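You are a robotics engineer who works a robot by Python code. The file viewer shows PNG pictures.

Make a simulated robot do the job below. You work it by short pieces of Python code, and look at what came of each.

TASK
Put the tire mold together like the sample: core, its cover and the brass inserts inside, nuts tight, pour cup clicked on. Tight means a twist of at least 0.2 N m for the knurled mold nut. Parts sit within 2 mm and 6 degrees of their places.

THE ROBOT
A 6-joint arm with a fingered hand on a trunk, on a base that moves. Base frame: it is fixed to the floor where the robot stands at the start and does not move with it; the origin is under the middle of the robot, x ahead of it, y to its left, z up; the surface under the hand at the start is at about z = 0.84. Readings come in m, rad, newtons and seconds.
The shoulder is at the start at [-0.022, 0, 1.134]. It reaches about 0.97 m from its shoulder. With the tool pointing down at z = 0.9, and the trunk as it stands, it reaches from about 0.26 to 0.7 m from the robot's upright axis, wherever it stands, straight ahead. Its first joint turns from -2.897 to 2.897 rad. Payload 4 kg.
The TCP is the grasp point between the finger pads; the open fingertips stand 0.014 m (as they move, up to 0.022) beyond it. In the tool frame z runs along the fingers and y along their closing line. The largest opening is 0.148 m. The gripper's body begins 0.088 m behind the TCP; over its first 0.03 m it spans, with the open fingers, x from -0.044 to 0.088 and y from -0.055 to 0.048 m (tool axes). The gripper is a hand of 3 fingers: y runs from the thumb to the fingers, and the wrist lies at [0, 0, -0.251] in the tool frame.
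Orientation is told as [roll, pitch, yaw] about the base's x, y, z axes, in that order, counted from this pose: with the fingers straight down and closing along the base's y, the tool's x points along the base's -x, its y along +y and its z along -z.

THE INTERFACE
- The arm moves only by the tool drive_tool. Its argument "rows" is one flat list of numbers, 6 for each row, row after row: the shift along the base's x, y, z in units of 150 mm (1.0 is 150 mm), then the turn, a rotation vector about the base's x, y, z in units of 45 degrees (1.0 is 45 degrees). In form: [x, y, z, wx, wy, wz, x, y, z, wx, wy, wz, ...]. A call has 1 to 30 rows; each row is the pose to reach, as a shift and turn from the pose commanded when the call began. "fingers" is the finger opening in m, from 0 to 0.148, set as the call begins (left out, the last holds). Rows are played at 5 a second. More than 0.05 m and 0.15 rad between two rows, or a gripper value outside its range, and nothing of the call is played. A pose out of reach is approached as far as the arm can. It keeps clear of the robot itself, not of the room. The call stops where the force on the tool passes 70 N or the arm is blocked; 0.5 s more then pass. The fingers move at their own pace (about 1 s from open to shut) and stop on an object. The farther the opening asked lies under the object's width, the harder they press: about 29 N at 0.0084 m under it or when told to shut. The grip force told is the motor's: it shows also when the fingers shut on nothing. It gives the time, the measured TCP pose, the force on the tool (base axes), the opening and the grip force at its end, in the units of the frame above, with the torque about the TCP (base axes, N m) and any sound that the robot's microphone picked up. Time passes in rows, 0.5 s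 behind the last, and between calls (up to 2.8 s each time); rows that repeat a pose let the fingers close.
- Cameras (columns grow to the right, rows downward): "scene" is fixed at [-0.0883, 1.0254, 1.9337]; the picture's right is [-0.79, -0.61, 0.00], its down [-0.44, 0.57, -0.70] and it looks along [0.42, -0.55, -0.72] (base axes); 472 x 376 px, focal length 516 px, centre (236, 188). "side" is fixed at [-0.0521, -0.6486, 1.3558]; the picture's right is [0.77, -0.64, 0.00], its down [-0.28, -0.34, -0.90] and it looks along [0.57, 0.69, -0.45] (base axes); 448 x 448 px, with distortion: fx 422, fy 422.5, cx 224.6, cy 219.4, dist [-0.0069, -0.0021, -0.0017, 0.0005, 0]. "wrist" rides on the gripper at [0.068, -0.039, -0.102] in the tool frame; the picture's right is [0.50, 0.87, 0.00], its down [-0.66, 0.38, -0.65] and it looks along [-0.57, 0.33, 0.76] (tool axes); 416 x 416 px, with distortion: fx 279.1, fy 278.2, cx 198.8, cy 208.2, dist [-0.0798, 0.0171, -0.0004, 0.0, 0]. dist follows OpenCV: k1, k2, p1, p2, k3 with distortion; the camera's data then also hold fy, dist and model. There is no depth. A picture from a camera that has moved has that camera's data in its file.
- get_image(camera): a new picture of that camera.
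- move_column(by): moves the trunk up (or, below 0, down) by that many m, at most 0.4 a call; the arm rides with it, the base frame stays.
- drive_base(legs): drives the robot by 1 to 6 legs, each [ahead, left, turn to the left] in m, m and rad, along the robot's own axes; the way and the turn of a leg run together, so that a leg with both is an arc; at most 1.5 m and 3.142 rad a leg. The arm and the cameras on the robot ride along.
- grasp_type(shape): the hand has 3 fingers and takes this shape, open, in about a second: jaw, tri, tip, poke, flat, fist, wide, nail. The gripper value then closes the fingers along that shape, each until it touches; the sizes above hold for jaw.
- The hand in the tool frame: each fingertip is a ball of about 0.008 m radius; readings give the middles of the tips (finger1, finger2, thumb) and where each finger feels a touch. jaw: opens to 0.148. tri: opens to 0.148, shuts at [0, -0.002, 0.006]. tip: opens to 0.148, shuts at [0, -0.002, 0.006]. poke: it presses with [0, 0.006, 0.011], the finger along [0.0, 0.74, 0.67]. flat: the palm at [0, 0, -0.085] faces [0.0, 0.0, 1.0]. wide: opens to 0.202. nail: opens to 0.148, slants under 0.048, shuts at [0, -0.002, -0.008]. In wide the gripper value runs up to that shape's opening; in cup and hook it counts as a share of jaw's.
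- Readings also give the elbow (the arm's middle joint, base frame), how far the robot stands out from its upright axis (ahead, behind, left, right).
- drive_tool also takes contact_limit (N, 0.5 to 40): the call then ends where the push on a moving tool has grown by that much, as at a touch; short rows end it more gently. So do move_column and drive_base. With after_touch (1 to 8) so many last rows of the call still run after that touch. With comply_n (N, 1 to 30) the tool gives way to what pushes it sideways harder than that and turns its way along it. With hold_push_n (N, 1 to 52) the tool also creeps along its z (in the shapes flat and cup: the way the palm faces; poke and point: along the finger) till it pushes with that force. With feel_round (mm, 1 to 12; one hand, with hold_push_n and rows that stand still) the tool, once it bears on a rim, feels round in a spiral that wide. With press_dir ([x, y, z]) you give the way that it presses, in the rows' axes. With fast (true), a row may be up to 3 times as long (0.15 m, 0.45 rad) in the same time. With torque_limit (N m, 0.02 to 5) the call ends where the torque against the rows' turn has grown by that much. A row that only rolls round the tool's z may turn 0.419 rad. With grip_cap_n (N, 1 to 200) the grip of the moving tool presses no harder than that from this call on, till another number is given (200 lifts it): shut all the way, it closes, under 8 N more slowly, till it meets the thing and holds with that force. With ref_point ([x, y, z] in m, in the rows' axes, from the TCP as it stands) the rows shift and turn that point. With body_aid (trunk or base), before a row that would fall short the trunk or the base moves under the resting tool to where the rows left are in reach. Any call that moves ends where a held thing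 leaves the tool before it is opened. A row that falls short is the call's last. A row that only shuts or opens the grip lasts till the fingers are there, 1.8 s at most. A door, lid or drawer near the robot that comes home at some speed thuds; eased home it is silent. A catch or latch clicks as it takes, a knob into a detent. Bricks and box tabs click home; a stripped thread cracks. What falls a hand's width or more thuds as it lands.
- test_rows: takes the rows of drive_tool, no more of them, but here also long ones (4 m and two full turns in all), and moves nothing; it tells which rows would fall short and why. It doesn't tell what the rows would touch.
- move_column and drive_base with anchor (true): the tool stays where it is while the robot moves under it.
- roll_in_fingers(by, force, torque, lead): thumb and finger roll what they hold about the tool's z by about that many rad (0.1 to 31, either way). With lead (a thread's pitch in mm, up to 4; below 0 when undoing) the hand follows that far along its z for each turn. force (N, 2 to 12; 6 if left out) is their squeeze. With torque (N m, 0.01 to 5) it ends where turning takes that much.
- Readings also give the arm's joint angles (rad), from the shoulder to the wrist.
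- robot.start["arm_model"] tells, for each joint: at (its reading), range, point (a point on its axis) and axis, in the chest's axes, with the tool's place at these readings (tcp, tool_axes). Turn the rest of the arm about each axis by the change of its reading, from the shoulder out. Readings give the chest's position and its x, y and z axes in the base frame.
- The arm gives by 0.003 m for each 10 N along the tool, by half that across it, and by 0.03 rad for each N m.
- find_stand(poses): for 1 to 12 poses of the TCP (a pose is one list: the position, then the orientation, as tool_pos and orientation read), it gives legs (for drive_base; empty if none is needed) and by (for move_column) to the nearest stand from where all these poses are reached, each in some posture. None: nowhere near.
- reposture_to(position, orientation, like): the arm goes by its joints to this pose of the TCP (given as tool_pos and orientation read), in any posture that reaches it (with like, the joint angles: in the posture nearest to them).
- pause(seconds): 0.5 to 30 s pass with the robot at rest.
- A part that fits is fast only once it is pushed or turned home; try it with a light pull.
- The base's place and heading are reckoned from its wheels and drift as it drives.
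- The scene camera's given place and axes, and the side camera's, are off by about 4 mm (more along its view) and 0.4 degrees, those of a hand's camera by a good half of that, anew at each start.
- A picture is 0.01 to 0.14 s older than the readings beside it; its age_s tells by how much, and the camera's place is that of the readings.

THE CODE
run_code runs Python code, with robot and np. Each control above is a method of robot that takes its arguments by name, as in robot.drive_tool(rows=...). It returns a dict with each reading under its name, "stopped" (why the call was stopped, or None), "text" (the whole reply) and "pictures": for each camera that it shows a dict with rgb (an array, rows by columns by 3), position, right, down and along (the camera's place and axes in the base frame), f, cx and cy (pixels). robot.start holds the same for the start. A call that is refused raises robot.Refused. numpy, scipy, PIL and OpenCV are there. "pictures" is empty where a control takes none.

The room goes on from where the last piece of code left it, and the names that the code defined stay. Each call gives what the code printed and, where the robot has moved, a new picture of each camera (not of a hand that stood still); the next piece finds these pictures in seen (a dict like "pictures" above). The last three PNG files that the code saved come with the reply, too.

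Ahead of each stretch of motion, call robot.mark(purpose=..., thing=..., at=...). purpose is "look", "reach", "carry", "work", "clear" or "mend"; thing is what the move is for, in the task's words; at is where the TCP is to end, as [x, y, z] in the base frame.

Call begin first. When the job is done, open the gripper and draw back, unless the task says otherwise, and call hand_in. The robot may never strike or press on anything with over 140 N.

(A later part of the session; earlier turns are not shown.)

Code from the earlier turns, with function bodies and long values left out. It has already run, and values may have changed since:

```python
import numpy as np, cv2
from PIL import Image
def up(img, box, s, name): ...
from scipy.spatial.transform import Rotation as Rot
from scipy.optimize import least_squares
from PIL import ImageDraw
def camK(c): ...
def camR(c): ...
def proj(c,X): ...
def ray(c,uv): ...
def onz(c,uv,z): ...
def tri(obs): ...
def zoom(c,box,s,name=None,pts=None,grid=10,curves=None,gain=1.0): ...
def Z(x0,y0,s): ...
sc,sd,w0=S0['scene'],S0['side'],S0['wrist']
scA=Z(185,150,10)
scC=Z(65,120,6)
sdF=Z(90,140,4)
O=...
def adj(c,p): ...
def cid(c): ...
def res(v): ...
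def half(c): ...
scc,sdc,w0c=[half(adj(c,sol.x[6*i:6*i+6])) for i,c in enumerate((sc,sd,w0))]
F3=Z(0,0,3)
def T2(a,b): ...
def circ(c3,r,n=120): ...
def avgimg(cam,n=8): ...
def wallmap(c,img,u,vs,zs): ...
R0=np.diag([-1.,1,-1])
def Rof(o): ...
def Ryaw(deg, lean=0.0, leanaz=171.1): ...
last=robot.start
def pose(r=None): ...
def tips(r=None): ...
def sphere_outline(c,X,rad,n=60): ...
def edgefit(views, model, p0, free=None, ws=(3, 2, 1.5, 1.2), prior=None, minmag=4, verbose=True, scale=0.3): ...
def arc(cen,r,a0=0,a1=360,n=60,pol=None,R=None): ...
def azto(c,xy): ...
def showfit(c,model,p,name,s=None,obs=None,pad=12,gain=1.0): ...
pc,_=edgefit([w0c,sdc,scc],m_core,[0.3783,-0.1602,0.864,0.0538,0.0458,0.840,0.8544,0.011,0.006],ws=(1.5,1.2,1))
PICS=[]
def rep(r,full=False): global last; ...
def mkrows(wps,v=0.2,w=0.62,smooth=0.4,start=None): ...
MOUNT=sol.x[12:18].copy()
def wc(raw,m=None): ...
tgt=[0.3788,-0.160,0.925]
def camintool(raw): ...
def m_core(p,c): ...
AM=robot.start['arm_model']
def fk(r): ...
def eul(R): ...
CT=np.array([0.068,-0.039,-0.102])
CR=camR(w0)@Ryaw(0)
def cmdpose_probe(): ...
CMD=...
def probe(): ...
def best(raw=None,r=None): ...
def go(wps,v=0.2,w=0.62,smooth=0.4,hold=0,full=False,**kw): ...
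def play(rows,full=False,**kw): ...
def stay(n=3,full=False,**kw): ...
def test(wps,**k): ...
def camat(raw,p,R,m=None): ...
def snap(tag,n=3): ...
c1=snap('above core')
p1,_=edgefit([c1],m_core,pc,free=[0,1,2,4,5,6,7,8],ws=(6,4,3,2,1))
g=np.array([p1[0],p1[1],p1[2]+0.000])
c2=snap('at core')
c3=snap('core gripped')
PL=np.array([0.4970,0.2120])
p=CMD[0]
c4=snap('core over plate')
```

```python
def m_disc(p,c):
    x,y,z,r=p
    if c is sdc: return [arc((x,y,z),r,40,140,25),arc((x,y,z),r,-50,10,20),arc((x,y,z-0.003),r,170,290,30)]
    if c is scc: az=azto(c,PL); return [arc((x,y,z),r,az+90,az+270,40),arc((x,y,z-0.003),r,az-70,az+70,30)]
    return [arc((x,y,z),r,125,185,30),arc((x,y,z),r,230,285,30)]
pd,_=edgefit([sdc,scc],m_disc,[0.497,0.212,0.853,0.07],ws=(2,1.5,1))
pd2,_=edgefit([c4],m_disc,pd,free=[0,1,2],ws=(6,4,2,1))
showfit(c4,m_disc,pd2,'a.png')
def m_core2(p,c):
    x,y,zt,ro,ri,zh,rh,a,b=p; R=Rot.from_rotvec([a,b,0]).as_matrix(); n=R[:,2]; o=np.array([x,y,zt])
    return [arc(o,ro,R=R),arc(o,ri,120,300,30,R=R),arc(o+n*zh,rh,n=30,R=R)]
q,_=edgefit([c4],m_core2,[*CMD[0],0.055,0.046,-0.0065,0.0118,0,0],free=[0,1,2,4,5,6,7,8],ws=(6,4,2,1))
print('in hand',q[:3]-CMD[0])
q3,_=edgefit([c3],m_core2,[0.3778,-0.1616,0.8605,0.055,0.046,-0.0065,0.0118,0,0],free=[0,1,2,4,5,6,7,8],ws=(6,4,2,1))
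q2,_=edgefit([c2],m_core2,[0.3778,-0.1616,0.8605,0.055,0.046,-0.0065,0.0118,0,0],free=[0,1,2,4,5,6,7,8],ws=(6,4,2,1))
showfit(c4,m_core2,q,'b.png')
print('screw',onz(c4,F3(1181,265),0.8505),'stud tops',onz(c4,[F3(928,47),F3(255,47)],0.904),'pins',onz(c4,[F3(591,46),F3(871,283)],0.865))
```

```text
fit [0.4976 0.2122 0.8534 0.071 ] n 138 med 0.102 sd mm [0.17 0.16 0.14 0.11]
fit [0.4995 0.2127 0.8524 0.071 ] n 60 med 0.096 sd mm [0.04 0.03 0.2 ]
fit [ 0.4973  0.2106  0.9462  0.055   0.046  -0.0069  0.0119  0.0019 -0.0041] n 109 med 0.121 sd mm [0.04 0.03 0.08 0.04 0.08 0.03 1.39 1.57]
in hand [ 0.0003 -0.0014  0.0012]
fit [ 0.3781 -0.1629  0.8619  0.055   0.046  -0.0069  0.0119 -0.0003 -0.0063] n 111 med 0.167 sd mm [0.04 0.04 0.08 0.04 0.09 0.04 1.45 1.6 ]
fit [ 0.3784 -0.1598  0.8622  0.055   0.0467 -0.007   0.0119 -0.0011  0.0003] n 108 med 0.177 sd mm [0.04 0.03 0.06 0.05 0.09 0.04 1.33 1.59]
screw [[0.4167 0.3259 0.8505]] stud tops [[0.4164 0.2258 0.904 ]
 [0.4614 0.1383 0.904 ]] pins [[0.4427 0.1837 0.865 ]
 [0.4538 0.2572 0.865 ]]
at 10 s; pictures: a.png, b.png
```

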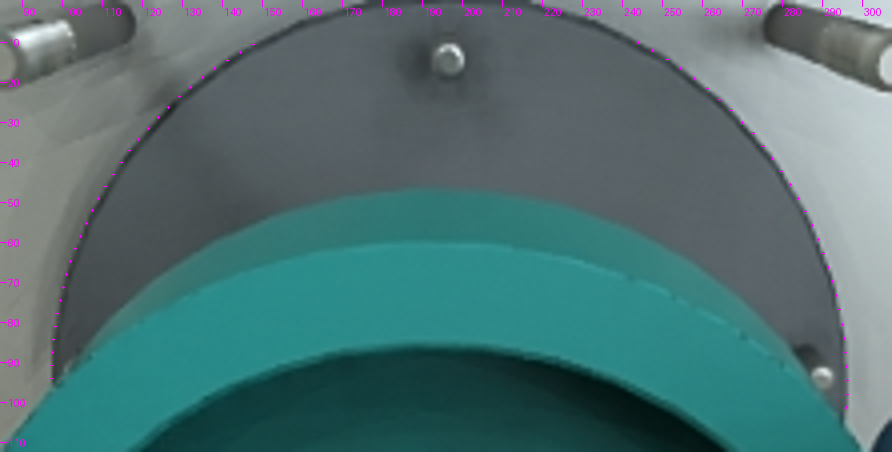

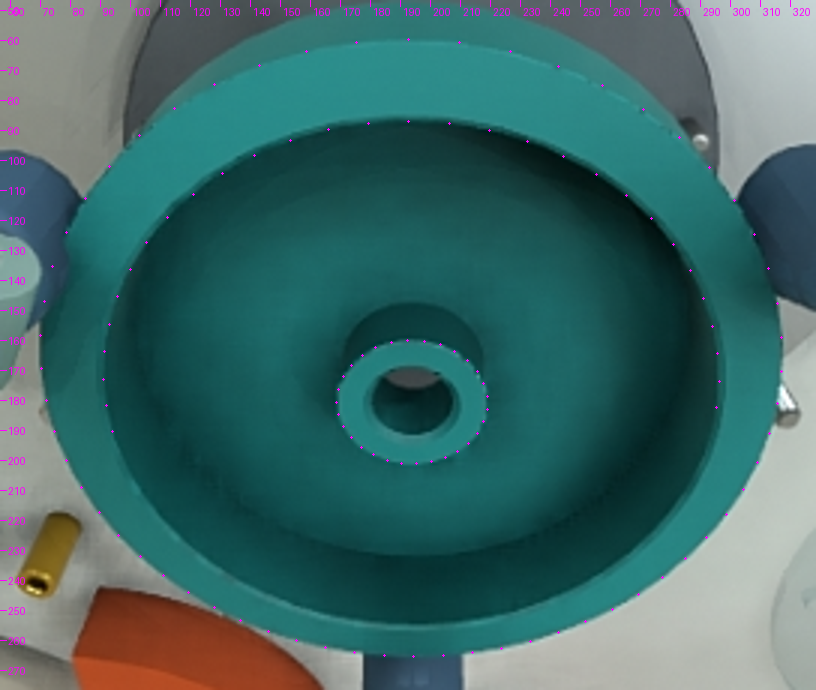

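```python
xy=np.array([0.499,0.2127])-(q[:2]-CMD[0][:2])
go([([*xy,0.93],None),([*xy,0.894],None)],v=0.1)
c5=snap('core low')
zoom(c5,(0,0,416,416),3,'a.png',grid=20)
go([([*xy,0.8715],None)],v=0.02,smooth=0.2,contact_limit=6,full=True)
c6=snap('core down')
```

```text
t 11.4 stop: None | pos [0.4991, 0.2145, 0.8934] ori [-0.11 -0.06 -2.81] F [0.2, 0.1, -0.5] T [0.01, 0.01, 0.02] gap 0.1045 grip 12.0
    touch : [[0.0477, 0.0247, 0.0056], [-0.0462, 0.0262, 0.0061], [-0.0001, -0.056, 0.0049]]
    joints allow a turn about the tool's z of : [4.014, -1.92]
   cmd [0.4987 0.2141 0.894 ] [ 0.  0. -3.] best-cmd mm [ 0.1 -0.1 -1. ]
time: 13.2
tool_pos: [0.4982, 0.2142, 0.8781]
orientation: [-0.004, -0.001, -0.049]
ft_force: [-3.5, 0.0, -0.5]
wrist_torque: [-0.06, 0.01, 0.01]
finger_gap: 0.1037
grip_force: 12.0
shape: jaw
fingertips: [[0.0534, 0.0276, 0.0059], [-0.0498, 0.0275, 0.0064], [-0.0002, -0.0614, 0.0073]]
touch: [[0.0493, 0.0253, 0.0058], [-0.0457, 0.0261, 0.0055], [0.0, -0.0554, 0.0055]]
joint angles: [-0.394, 0.717, 0.0, 1.571, -0.075, 0.742, -1.075]
elbow: [0.2627, 0.1047, 1.3584]
joints allow a turn about the tool's z of: [4.014, -1.92]
trunk travel left (down, up): [-0.283, 0.034]
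robot x, y, heading: [-0.0018, 0.003, -0.003]
stands out: [0.574, 0.272, 0.342, 0.26]
chest position: [-0.0524, 0.0002, 1.1379]
chest axes: [[0.9924, 0.0001, -0.123], [-0.0001, 1.0, 0.0], [0.123, 0.0001, 0.9924]]
stopped in row 7: the force on the tool changed by as much as was asked; the commanded pose now lies on the row's line, as far along as the tool got
   cmd resync [-0.2  0.9  6.7]
   cmd [0.4986 0.215  0.8782] [ 0.  0. -3.] best-cmd mm [-0.4 -0.8 -0. ]
at 13 s; pictures: scene, wrist, side, a.png
```

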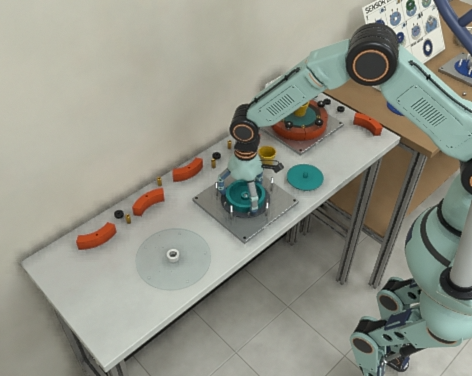

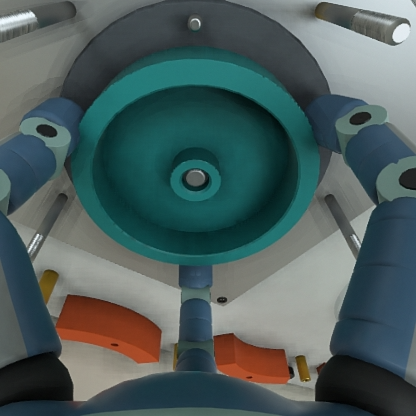

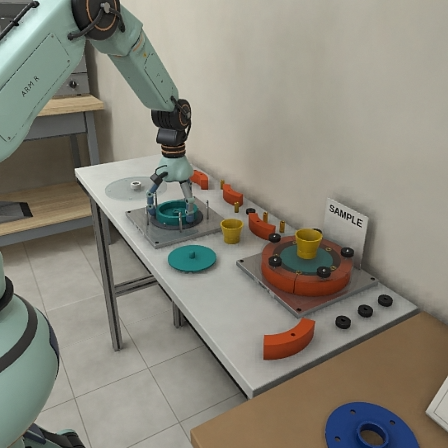

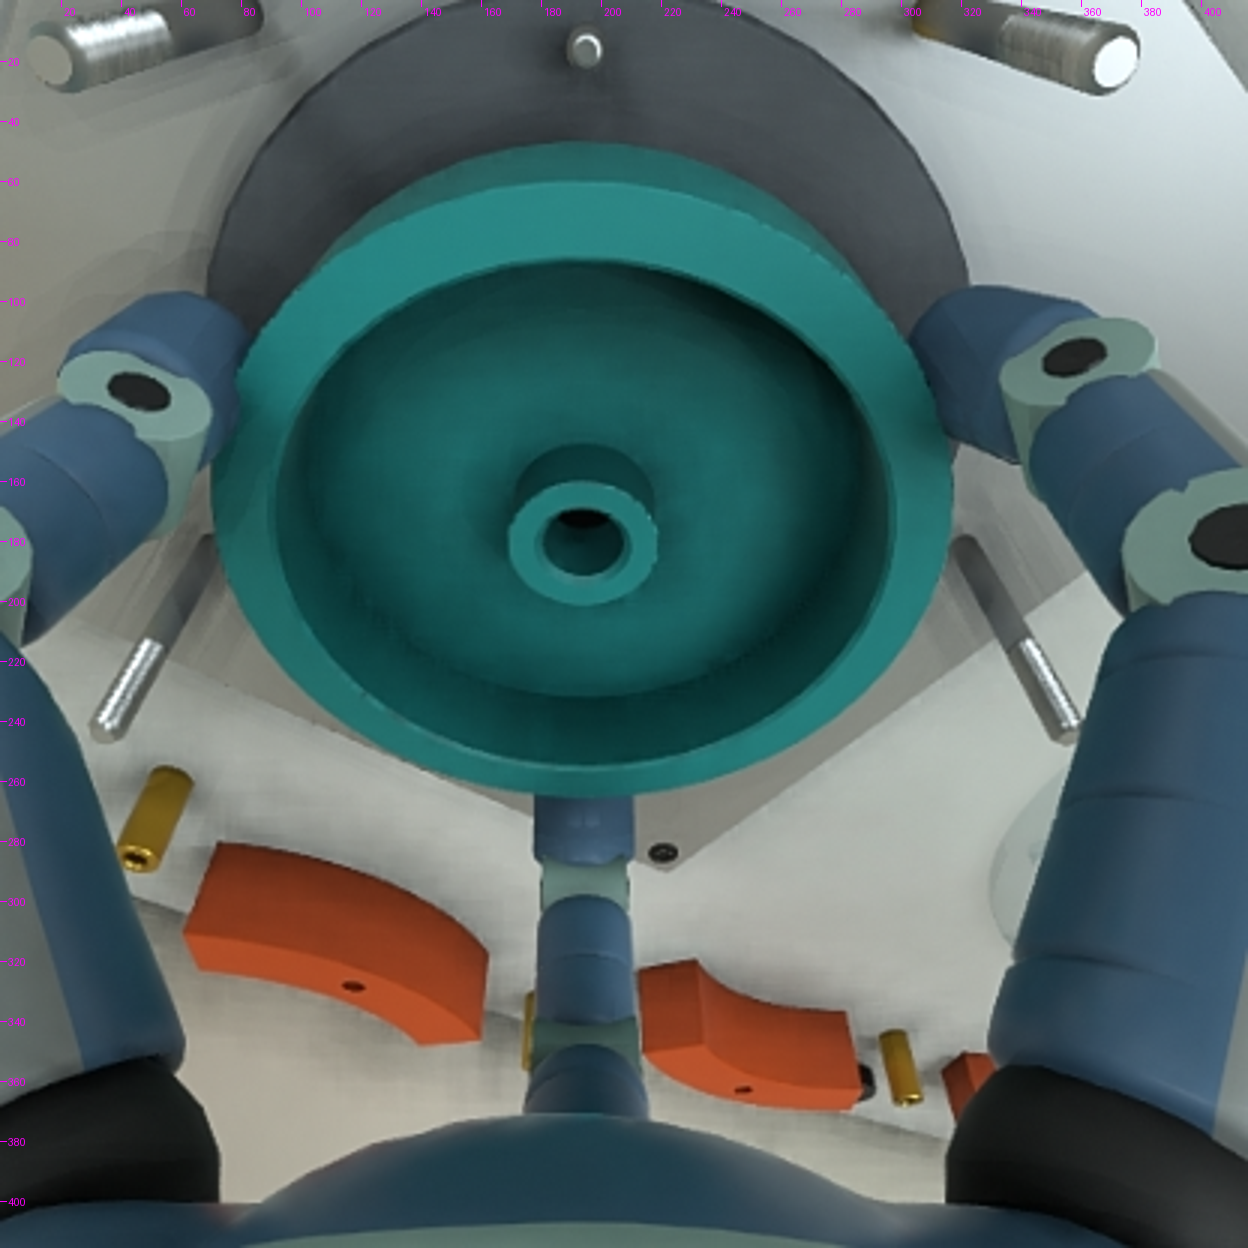

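```python
go([([0.4977,0.2148,0.8715],None)],v=0.015,smooth=0.2,contact_limit=7)
c7=snap('core down2')
q7,_=edgefit([c7],m_core2,[*CMD[0],0.055,0.046,-0.0069,0.0119,0,0],free=[0,1,2,4,5,6,7,8],ws=(6,4,2,1))
print('in hand',q7[:3]-CMD[0])
zoom(c7,(0,0,416,416),3,'a.png',grid=20)
zoom(robot.get_image(camera='side')['pictures']['side'],(120,150,240,260),9,'b.png')
```

```text
t 14.5 stop: stopped in row 4: the force on the tool changed by as much as was asked; the commanded pose now lies on the row's line, as far along as the tool got | pos [0.498, 0.2142, 0.8778] ori [-0.23 -0.06 -2.81] F [-4.4, 0.2, 1.0] T [-0.06, -0.01, 0.0] gap 0.1033 grip 12.0
    touch : [[0.0481, 0.0255, 0.0056], [-0.0462, 0.0261, 0.0057], [0.0002, -0.0559, 0.0051]]
    joints allow a turn about the tool's z of : [4.014, -1.92]
    stopped in row 4 : the force on the tool changed by as much as was asked; the commanded pose now lies on the row's line, as far along as the tool got
   cmd resync [ 0.6 -0.6  4.8]
   cmd [0.4983 0.2142 0.8763] [ 0.  0. -3.] best-cmd mm [-0.5 -0.1  1.2]
fit [ 0.498   0.2131  0.8782  0.055   0.046  -0.0069  0.0119  0.0001 -0.0041] n 111 med 0.11 sd mm [0.04 0.03 0.07 0.04 0.08 0.04 1.38 1.32]
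in hand [-0.0002 -0.0012  0.0019]
at 15 s; pictures: scene, wrist, side, a.png, b.png
```

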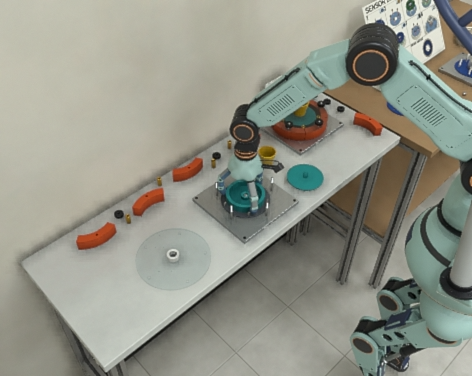

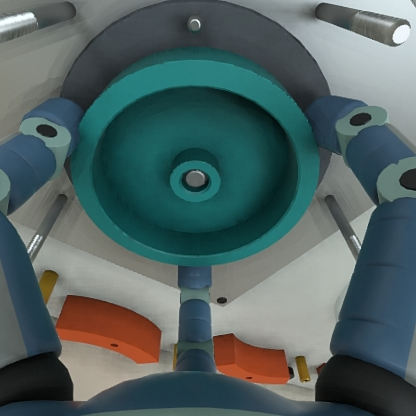

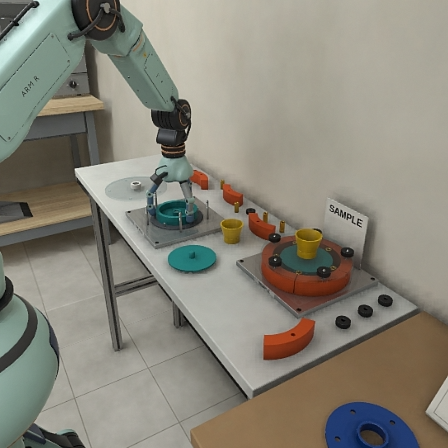

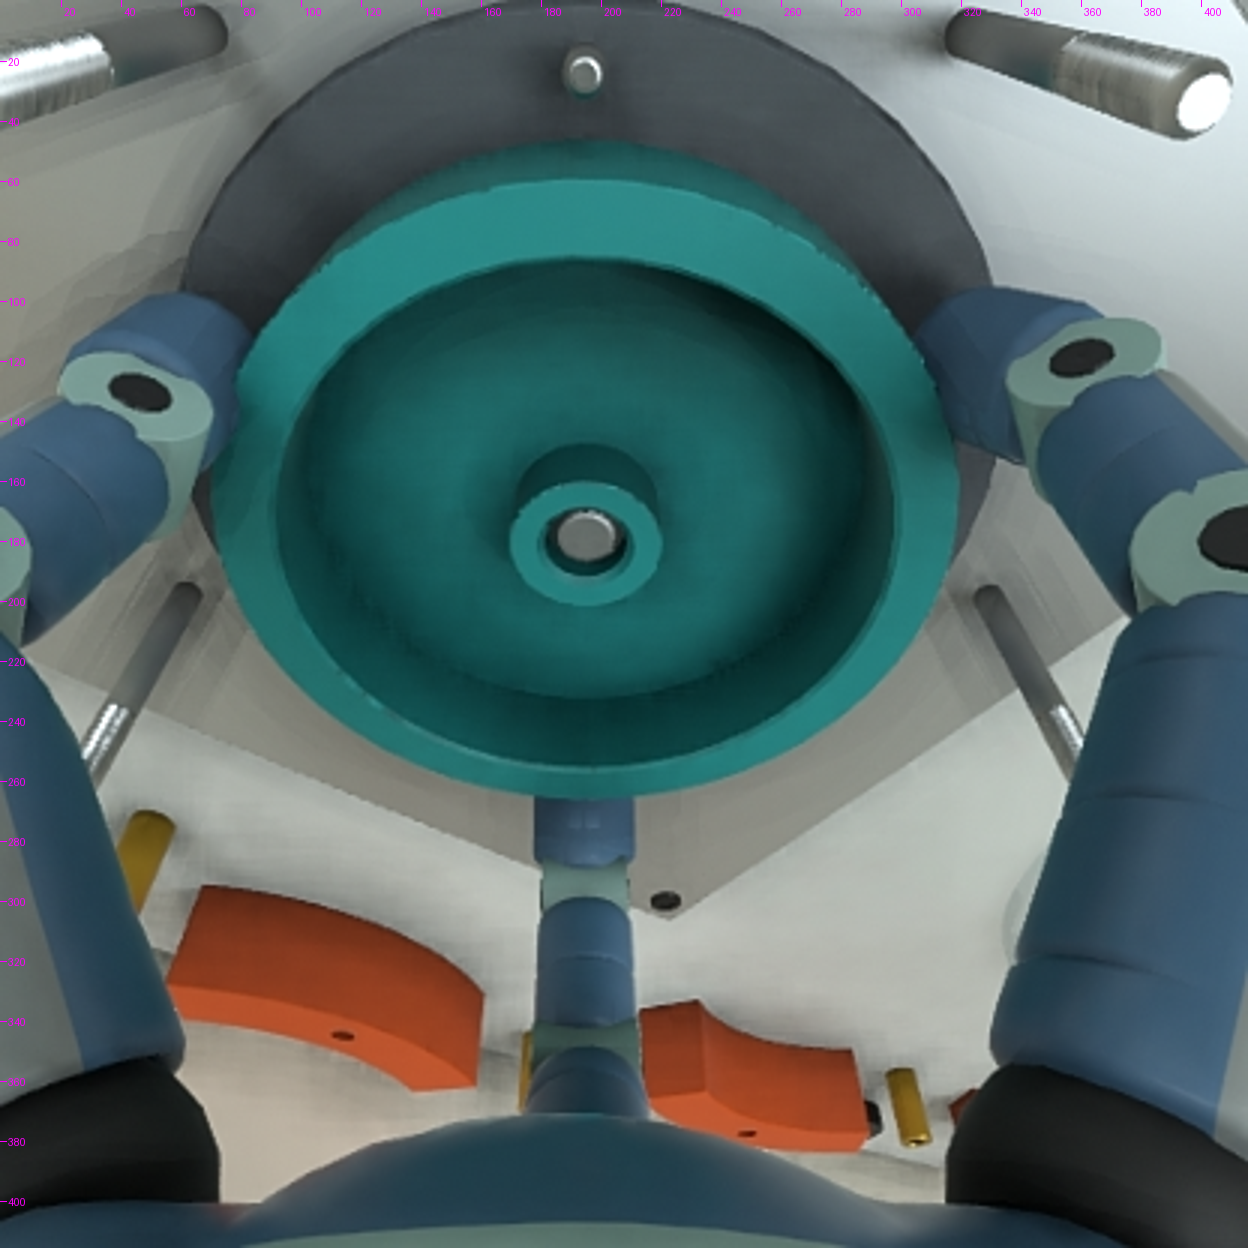

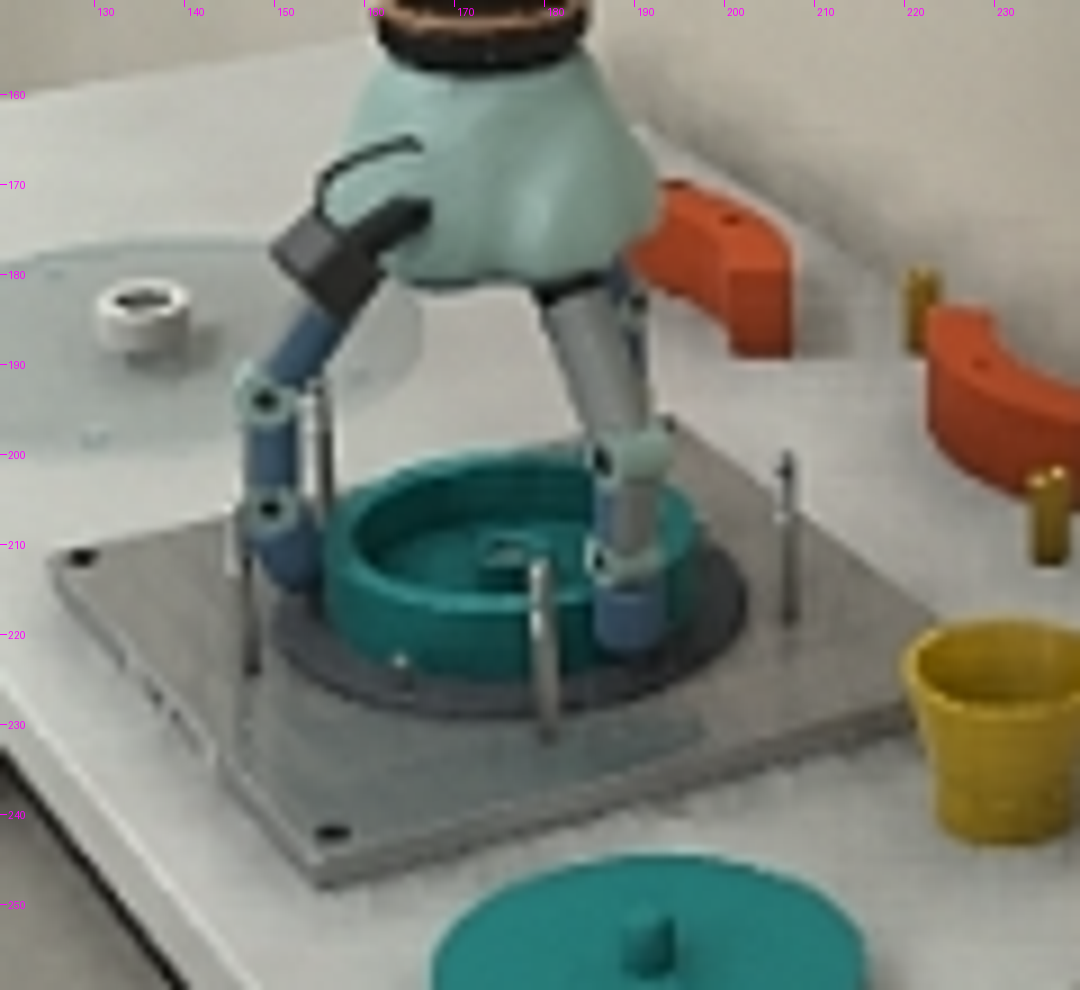

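```python
robot.mark(purpose='clear',thing='core',at=[0.49,0.19,0.95])
p=CMD[0].copy()
rows=np.zeros((3,6)); rows[:,:3]=np.array([[-0.0007,-0.0004,0.001],[-0.0015,-0.0008,0.002],[-0.0015,-0.0008,0.003]])/0.15
play(rows,fingers=0.115)
c8=snap('core released')
print(last['fingertips'])
go([(CMD[0]+[0,0,0.05],None,0.1),([0.49,0.19,0.955],None)])
c9=snap('above core placed')
zoom(c8,(0,0,416,416),2,'a.png',grid=20)
zoom(c9,(0,0,416,416),3,'b.png',grid=20)
```

```text
t 15.6 stop: None | pos [0.4986, 0.2132, 0.8802] ori [-0.11  0.   -2.92] F [-0.7, -0.4, 0.4] T [0.01, 0.0, -0.01] gap 0.1132 grip 0.0
    touch : [None, [-0.0678, 0.0386, -0.0155], None]
    joints allow a turn about the tool's z of : [4.014, -1.92]
   cmd [0.4968 0.2134 0.8793] [ 0.  0. -3.] best-cmd mm [ 1.2 -0.1  1.2]
[[0.0584, 0.0307, 0.0066], [-0.0541, 0.0303, 0.0061], [-0.0006, -0.0669, 0.0072]]
t 17.3 stop: None | pos [0.4906, 0.189, 0.9556] ori [-0.06 -0.11 -2.92] F [-0.4, -1.1, 1.0] T [0.01, -0.04, -0.02] gap 0.1146 grip 0.0
    joints allow a turn about the tool's z of : [4.014, -1.745]
   cmd [0.49  0.19  0.955] [ 0.  0. -3.] best-cmd mm [ 0.2 -0.8  0.4]
at 17 s; pictures: scene, wrist, side, a.png, b.png
```

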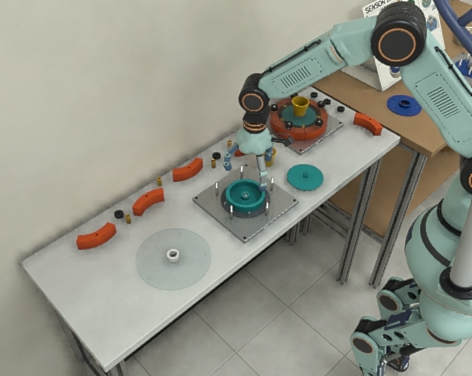

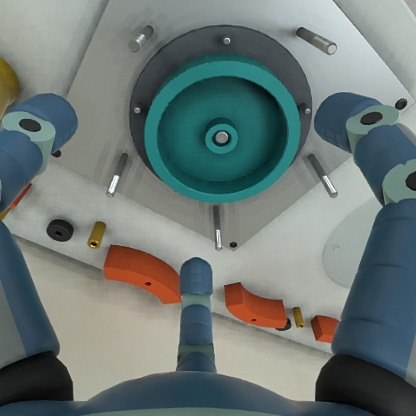

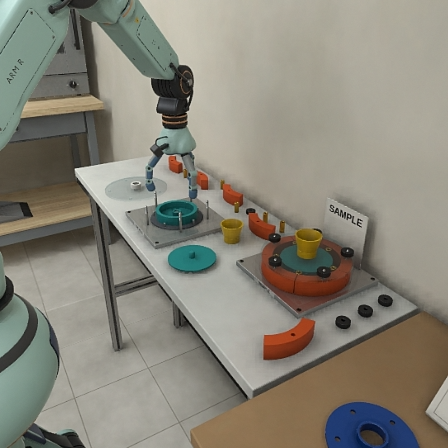

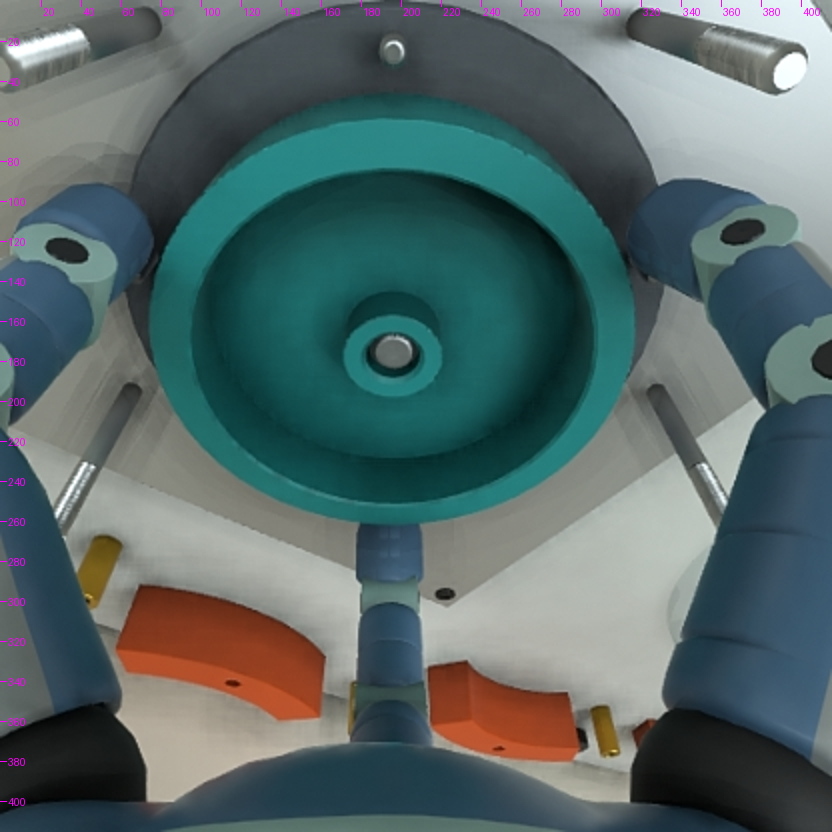

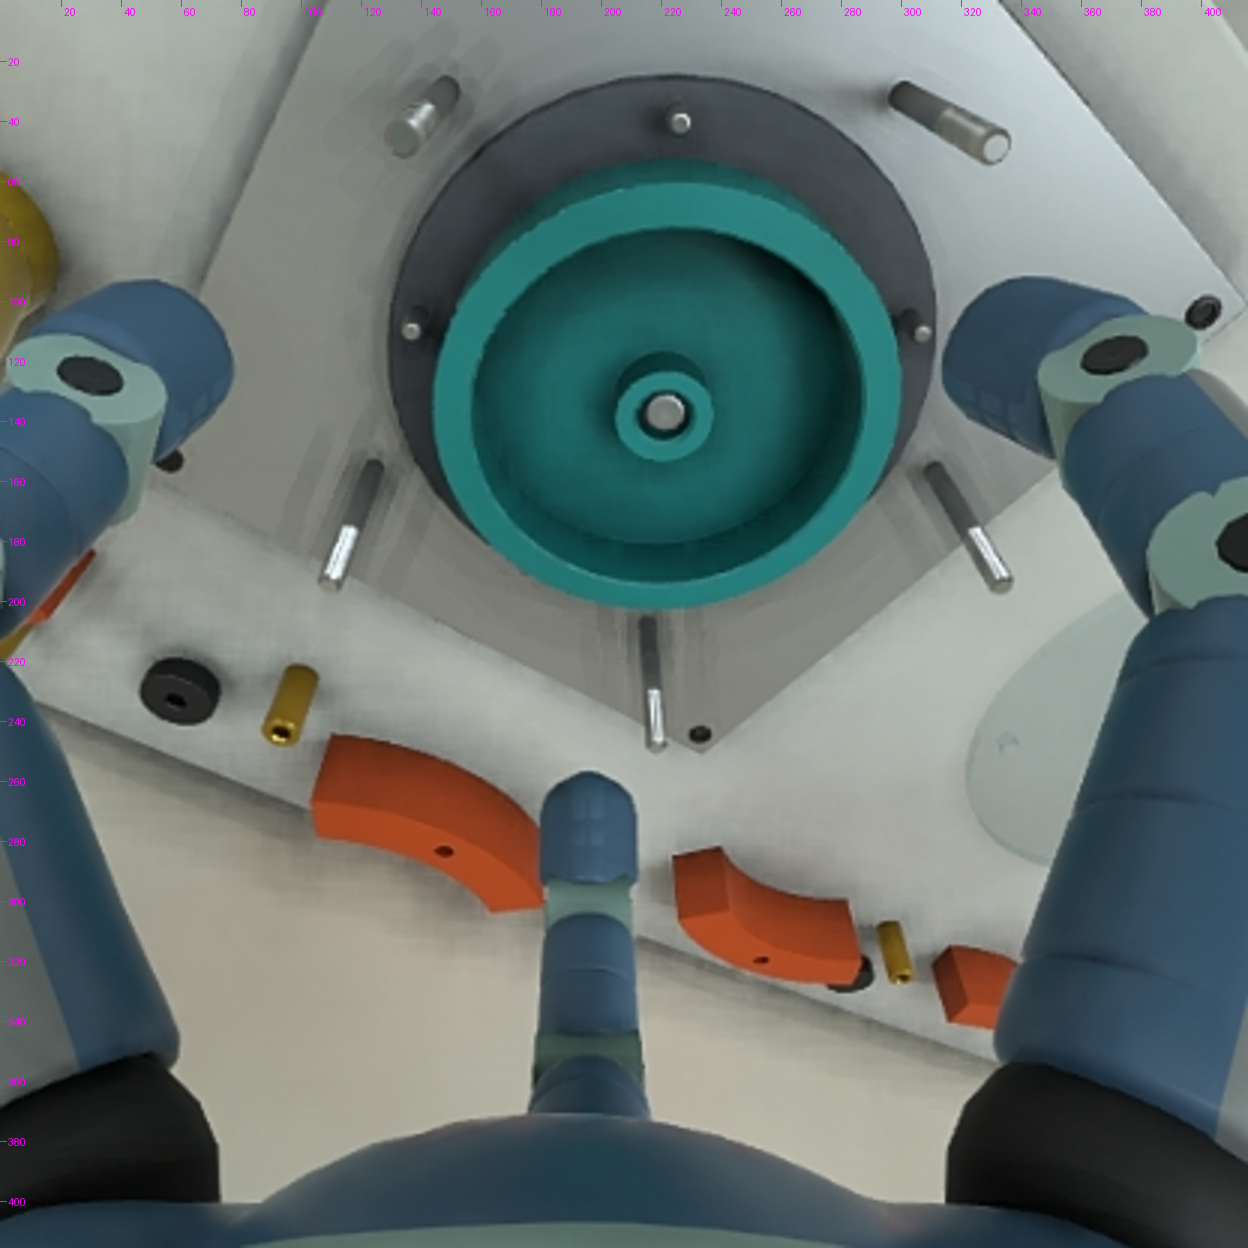

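```python
def fingermask(c,grow=4):
    hsv=cv2.cvtColor(c['rgb'],cv2.COLOR_RGB2HSV).astype(int); h,s,v=hsv[...,0]*2,hsv[...,1],hsv[...,2]
    m=((h>196)&(h<235)&(s>75))|((h>130)&(h<168)&(s>35)&(s<110)&(v>60))
    m=cv2.morphologyEx(m.astype(np.uint8),cv2.MORPH_OPEN,np.ones((3,3),np.uint8))
    m=cv2.morphologyEx(m,cv2.MORPH_CLOSE,np.ones((15,15),np.uint8))
    m=cv2.dilate(m,np.ones((2*grow+1,2*grow+1),np.uint8)); m[368:]=1
    return m==0
def sil(c,base,r,h0,h1,n=8,axis=np.array([0,0,1.]),pol=None):
    base=np.array(base,float); d=c['position']-base; d=d-axis*(d@axis); L=np.linalg.norm(d); d/=L; t=np.cross(axis,d)
    ca=min(r/L,0.99); sa=np.sqrt(1-ca*ca); hs=np.linspace(h0,h1,n); X=[];T=[]
    for sg in (1,-1):
        X.append(base+r*(ca*d+sg*sa*t)+hs[:,None]*axis); T.append(np.tile(axis*sg,(n,1)))
    return (np.vstack(X),np.vstack(T),pol)
# point picks (3x zoom coordinates of the full picture)
PK={ 'c9':(c9,{'st243':(402,141),'st171':(996,148),'st315':(331,585),'st27':(656,745),'st99':(1001,586),'pin207':(681,122),'pin279':(411,331),'pin135':(922,332),'scA':(1203,312),'scB':(700,734),'cp':(666,412),
            'sb243':(446,90),'sb171':(902,96),'sb315':(375,467),'sb99':(934,470),'s2':(444,851),'s3':(761,960),'i3':(281,734),'i5':(901,978),'nD':(175,701)}),
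     'c4':(c4,{'st243':(255,47),'st171':(928,47),'pin207':(591,46),'pin135':(871,283),'scA':(1181,265),'st99':(959,559),'s2':(387,851),'s3':(728,968),'i3':(207,725),'i5':(877,986),'nD':(101,690)}),
     'c5':(c5,{'st243':(48,62),'st171':(1115,60),'pin207':(585,50),'scB':(663,853),'st315':(104,735),'st99':(1066,736),'s2':(353,986),'s3':(743,1090),'i3':(136,859),'i5':(908,1100)}),
     'c7':(c7,{'st171':(1203,101),'pin207':(584,75),'scB':(665,901),'sb243':(205,31),'sb171':(970,34),'sb315':(189,594),'sb99':(988,596),'s2':(343,1035),'s3':(747,1134),'i5':(917,1141),'cp':(586,536)})}
ims=[]
for k,(c,d) in PK.items():
    for n,ab in d.items():
        u,v=F3(*ab); 
        if u<8 or v<8 or u>407: u=min(max(u,8),407); v=max(v,8)
        im=zoom(c,(int(u)-8,int(v)-8,int(u)+9,int(v)+9),7,pts=[F3(*ab)],grid=0); ImageDraw.Draw(im).text((1,1),k+n,fill=(255,0,255)); ims.append(im)
def sheet(ims,name,cols=10):
    w=max(i.size[0] for i in ims); h=max(i.size[1] for i in ims); S=Image.new('RGB',(w*cols,h*((len(ims)-1)//cols+1)))
    for i,im in enumerate(ims): S.paste(im,(w*(i%cols),h*(i//cols)))
    S.save(name)
sheet(ims,'a.png')
```

```text
at 17 s; pictures: a.png
```

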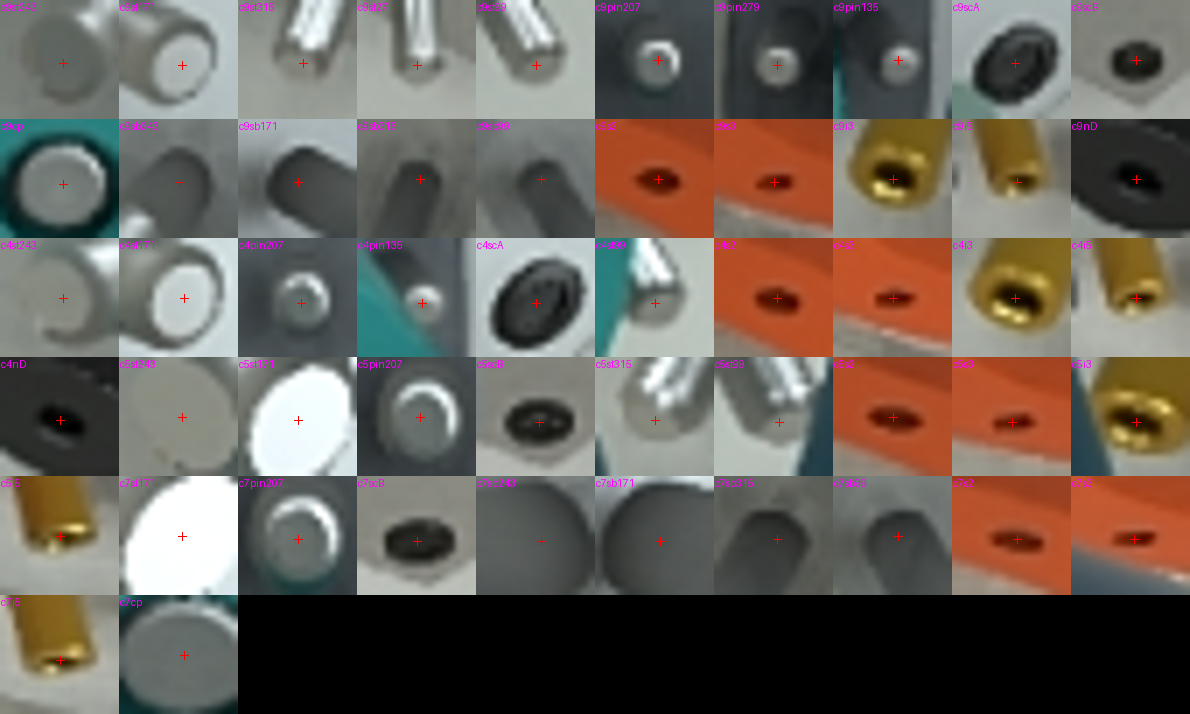

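```python
OBS=[]  # (viewkey, name, uv)
VIEWS={'sc':sc,'sd':sd,'w0':w0}
ren={'stud1_top':'st243','stud2_top':'st171','stud3_top':'st99','stud5_top':'st315','stud1_bot':'sb243','stud2_bot':'sb171','stud3_bot':'sb99','stud5_bot':'sb315','cpin_top':'cp','pl_scr_near_left':'scA','pl_scr_near_right':'scD','pl_scr_far_right':'scC','seg1_hole':'s1'}
for k,o in O.items():
    for c,uv in o: OBS.append((['sc','sd','w0'][cid(c)],ren.get(k,k),uv))
OBS+=[('sc','s2',scC(746,286)),('sc','s3',scC(489,456)),('sc','i3',scC(889,238)),('sd','i3',sdF(587,253)),('sc','i5',scC(377,571)),('sc','nD',scC(909,210)),('sc','st27',scA(315,328)),('sc','sb27',scA(319,455))]
for k,(c,d) in PK.items():
    VIEWS[k]=c
    for n,ab in d.items(): OBS.append((k,n,F3(*ab)))
VIEWS['c1']=c1
OBS+=[('c1','sam_scr_near_left',F3(707,774)),('c1','sam_stud_a',F3(389,826)),('c1','core_hub',F3(585,373)),('c1','cover_knob',F3(1076,738)),('c1','s1',F3(720,1036)),('c1','sam_ins',F3(227,770))]
def platept(n,G):
    x,y,ph,Rs,zs,Rp,zp,Rsc,zpl,zcp=G[:10]
    def P(R,a,z): a=np.deg2rad(a)+ph; return np.array([x+R*np.cos(a),y+R*np.sin(a),z])
    if n[:2]=='st' and n[2:].isdigit(): return P(Rs,int(n[2:]),zs)
    if n[:2]=='sb' and n[2:].isdigit(): return P(Rs,int(n[2:]),zpl)
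    if n[:3]=='pin': return P(Rp,int(n[3:]),zp)
    if n=='cp': return P(0,0,zcp)
    if n in('scA','scB','scC','scD'): return P(Rsc,{'scA':126,'scB':36,'scC':306,'scD':216}[n],zpl+0.0005)
G0=np.array([0.498,0.2125,0,0.083,0.904,0.063,0.864,0.14,0.850,0.868])
fre=sorted({n for _,n,_ in OBS if platept(n,G0) is None}); vk=list(VIEWS)
def mkcam(k,v,m):
    if k in('sc','sd'): return half(adj(VIEWS[k],v))
    if k=='w0': p,R=np.array([0.3477,-0.22,1.0945]),Ryaw(0); raw=w0
    else: c=VIEWS[k]; p,R,raw=c['tp'],c['tR'],c['raw']
    return camat(raw,p+v[:3],Rot.from_rotvec(v[3:]).as_matrix()@R,m)
Xf=np.array([tri([(mkcam(k,np.zeros(6),MOUNT),uv) for k,n2,uv in OBS if n2==n])[0] for n in fre])
def unpack(v): return v[:10],v[10:16],v[16:16+6*len(vk)].reshape(-1,6),v[16+6*len(vk):].reshape(-1,3)
def res(v,det=False):
    G,m,V,X=unpack(v); cams={k:mkcam(k,V[i],m) for i,k in enumerate(vk)}; r=[]
    for k,n,uv in OBS:
        x=platept(n,G); x=X[fre.index(n)] if x is None else x
        e=proj(cams[k],x)[0]-uv; r+=list(e/(0.8 if n[:2]=='sb' else 0.35))
        if det and np.abs(e).max()>0.7: print(k,n,e)
    r+=list(m[:3]/0.0015)+list(m[3:]/0.003)
    for i,k in enumerate(vk):
        r+=list(V[i,:3]/0.003)+list(V[i,3:]/0.005) if k in('sc','sd') else list(V[i,:3]/0.0008)+list(V[i,3:]/0.0015)
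    return np.array(r)
sb=least_squares(res,np.r_[G0,MOUNT,np.zeros(6*len(vk)),Xf.ravel()],x_scale=0.001,loss='soft_l1')
G,m,V,X=unpack(sb.x); res(sb.x,True)
cov=np.sqrt(np.diag(np.linalg.inv(sb.jac.T@sb.jac)))
print('G',G,'\nsd',cov[:10]*1000,'\nmount',m*1000,cov[10:16]*1000)
for k,v in zip(vk,V): print(k,v*1000)
for n,x in zip(fre,X): print(n,x)
```

```text
w0 scC [-53.7055 -32.6607]
w0 cover_knob [ 0.7486 -0.1239]
sc i3 [0.0332 0.8595]
c5 st99 [ 1.3009 -0.1821]
c7 sb171 [-0.6998 -0.8269]
G [0.497  0.2132 0.0002 0.0829 0.9059 0.063  0.8668 0.139  0.8527 0.8698] 
sd [1.5898 1.5431 2.1875 0.2986 1.6143 0.2397 1.7196 0.4851 1.6951 1.6841] 
mount [ 0.5997  0.5251 -0.0288  5.2515 -2.1433 -2.5189] [1.4621 1.4937 1.4222 1.4637 1.7598 1.8786]
sc [-0.2489 -0.0385  1.1317  1.9158 -2.1192  4.5851]
sd [ 0.1725  1.9656 -2.1371  1.6233 -0.8896  0.3942]
w0 [-0.4184 -0.7524 -0.3297 -1.0912  1.1932  0.2897]
c9 [ 0.4364 -0.701   0.087   0.9934 -0.0529  1.1151]
c4 [-1.5027  0.0768  0.6998 -0.083   0.467  -0.0948]
c5 [ 0.3011  0.552  -2.38    0.165  -1.6065 -0.3411]
c7 [-0.0857 -0.002   0.0987 -0.1095 -0.0388  0.0637]
c1 [ 0.7436  1.5638  0.5506  0.9838 -0.5128 -1.2107]
core_hub [ 0.3781 -0.1599  0.8555]
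cover_knob [0.413  0.0279 0.8609]
i3 [0.6616 0.1566 0.8678]
i5 [0.7049 0.4698 0.8697]
lid_collar [0.5253 0.4857 0.8595]
nD [0.6806 0.1182 0.8529]
nutA [ 0.493  -0.3273  0.8533]
s1 [0.6202 0.0283 0.8737]
s2 [0.6938 0.2289 0.8737]
s3 [0.7122 0.3896 0.8742]
sam_ins [ 0.5121 -0.2019  0.8835]
sam_scr_far_left [ 0.6814 -0.0915  0.853 ]
sam_scr_far_right [ 0.6501 -0.2866  0.8523]
sam_scr_near_left [ 0.486  -0.0608  0.8527]
sam_scr_near_right [ 0.4547 -0.2555  0.8527]
sam_stud_a [ 0.4855 -0.1603  0.9049]
sam_stud_b [ 0.5305 -0.2473  0.9042]
seg0_hole [ 0.3778 -0.3088  0.8732]
at 17 s; pictures: none, as the robot has not moved
```

```python
MOUNT=m.copy(); GP=G.copy()
scc=mkcam('sc',V[vk.index('sc')],None); sdc=mkcam('sd',V[vk.index('sd')],None); w0c=mkcam('w0',V[vk.index('w0')],MOUNT)
robot.mark(purpose='reach',thing='core cover',at=[0.413,0.028,0.85])
rep(robot.grasp_type(shape='nail')); print(last['fingertips'],probe()-CMD[0])
go([([0.425,0.06,0.945],None),([0.413,0.028,0.895],None)],fingers=0.026)
print(last['fingertips'])
c10=snap('above cover')
zoom(c10,(0,0,416,416),3,'a.png',grid=20,curves=[sphere_outline(c10,c10['tp']+c10['tR']@np.array(t),0.008,200) for t in last['fingertips']])
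s_=robot.get_image(camera='side')['pictures']['side']; sdn=dict(sdc); sdn['rgb']=s_['rgb']
zoom(sdn,(140,160,240,280),10,'b.png',curves=[sphere_outline(sdn,t,0.008) for t in tips()])
```

```text
t 18.2 stop: None | pos [0.4909, 0.1891, 0.9553] ori [ 0.   -0.11 -2.81] F [0.3, 0.5, -0.2] T [0.02, 0.0, 0.0] gap 0.1458 grip 0.0
[[0.0696, 0.0407, 0.0067], [-0.0711, 0.0408, 0.0063], [0.0004, -0.0829, 0.0059]] [0.0003 0.0005 0.0003]
t 20.3 stop: None | pos [0.4124, 0.0292, 0.8934] ori [ 0.    0.   -2.92] F [-0.5, -0.6, 1.2] T [-0.01, 0.03, 0.0] gap 0.0392 grip 0.1
    joints allow a turn about the tool's z of : [4.363, -1.571]
   cmd [0.413 0.028 0.895] [ 0.  0. -3.] best-cmd mm [ 0.4  0.6 -1.3]
[[0.0189, 0.0112, -0.0078], [-0.0185, 0.0109, -0.008], [0.0003, -0.026, -0.0082]]
at 20 s; pictures: scene, wrist, side, a.png, b.png
```

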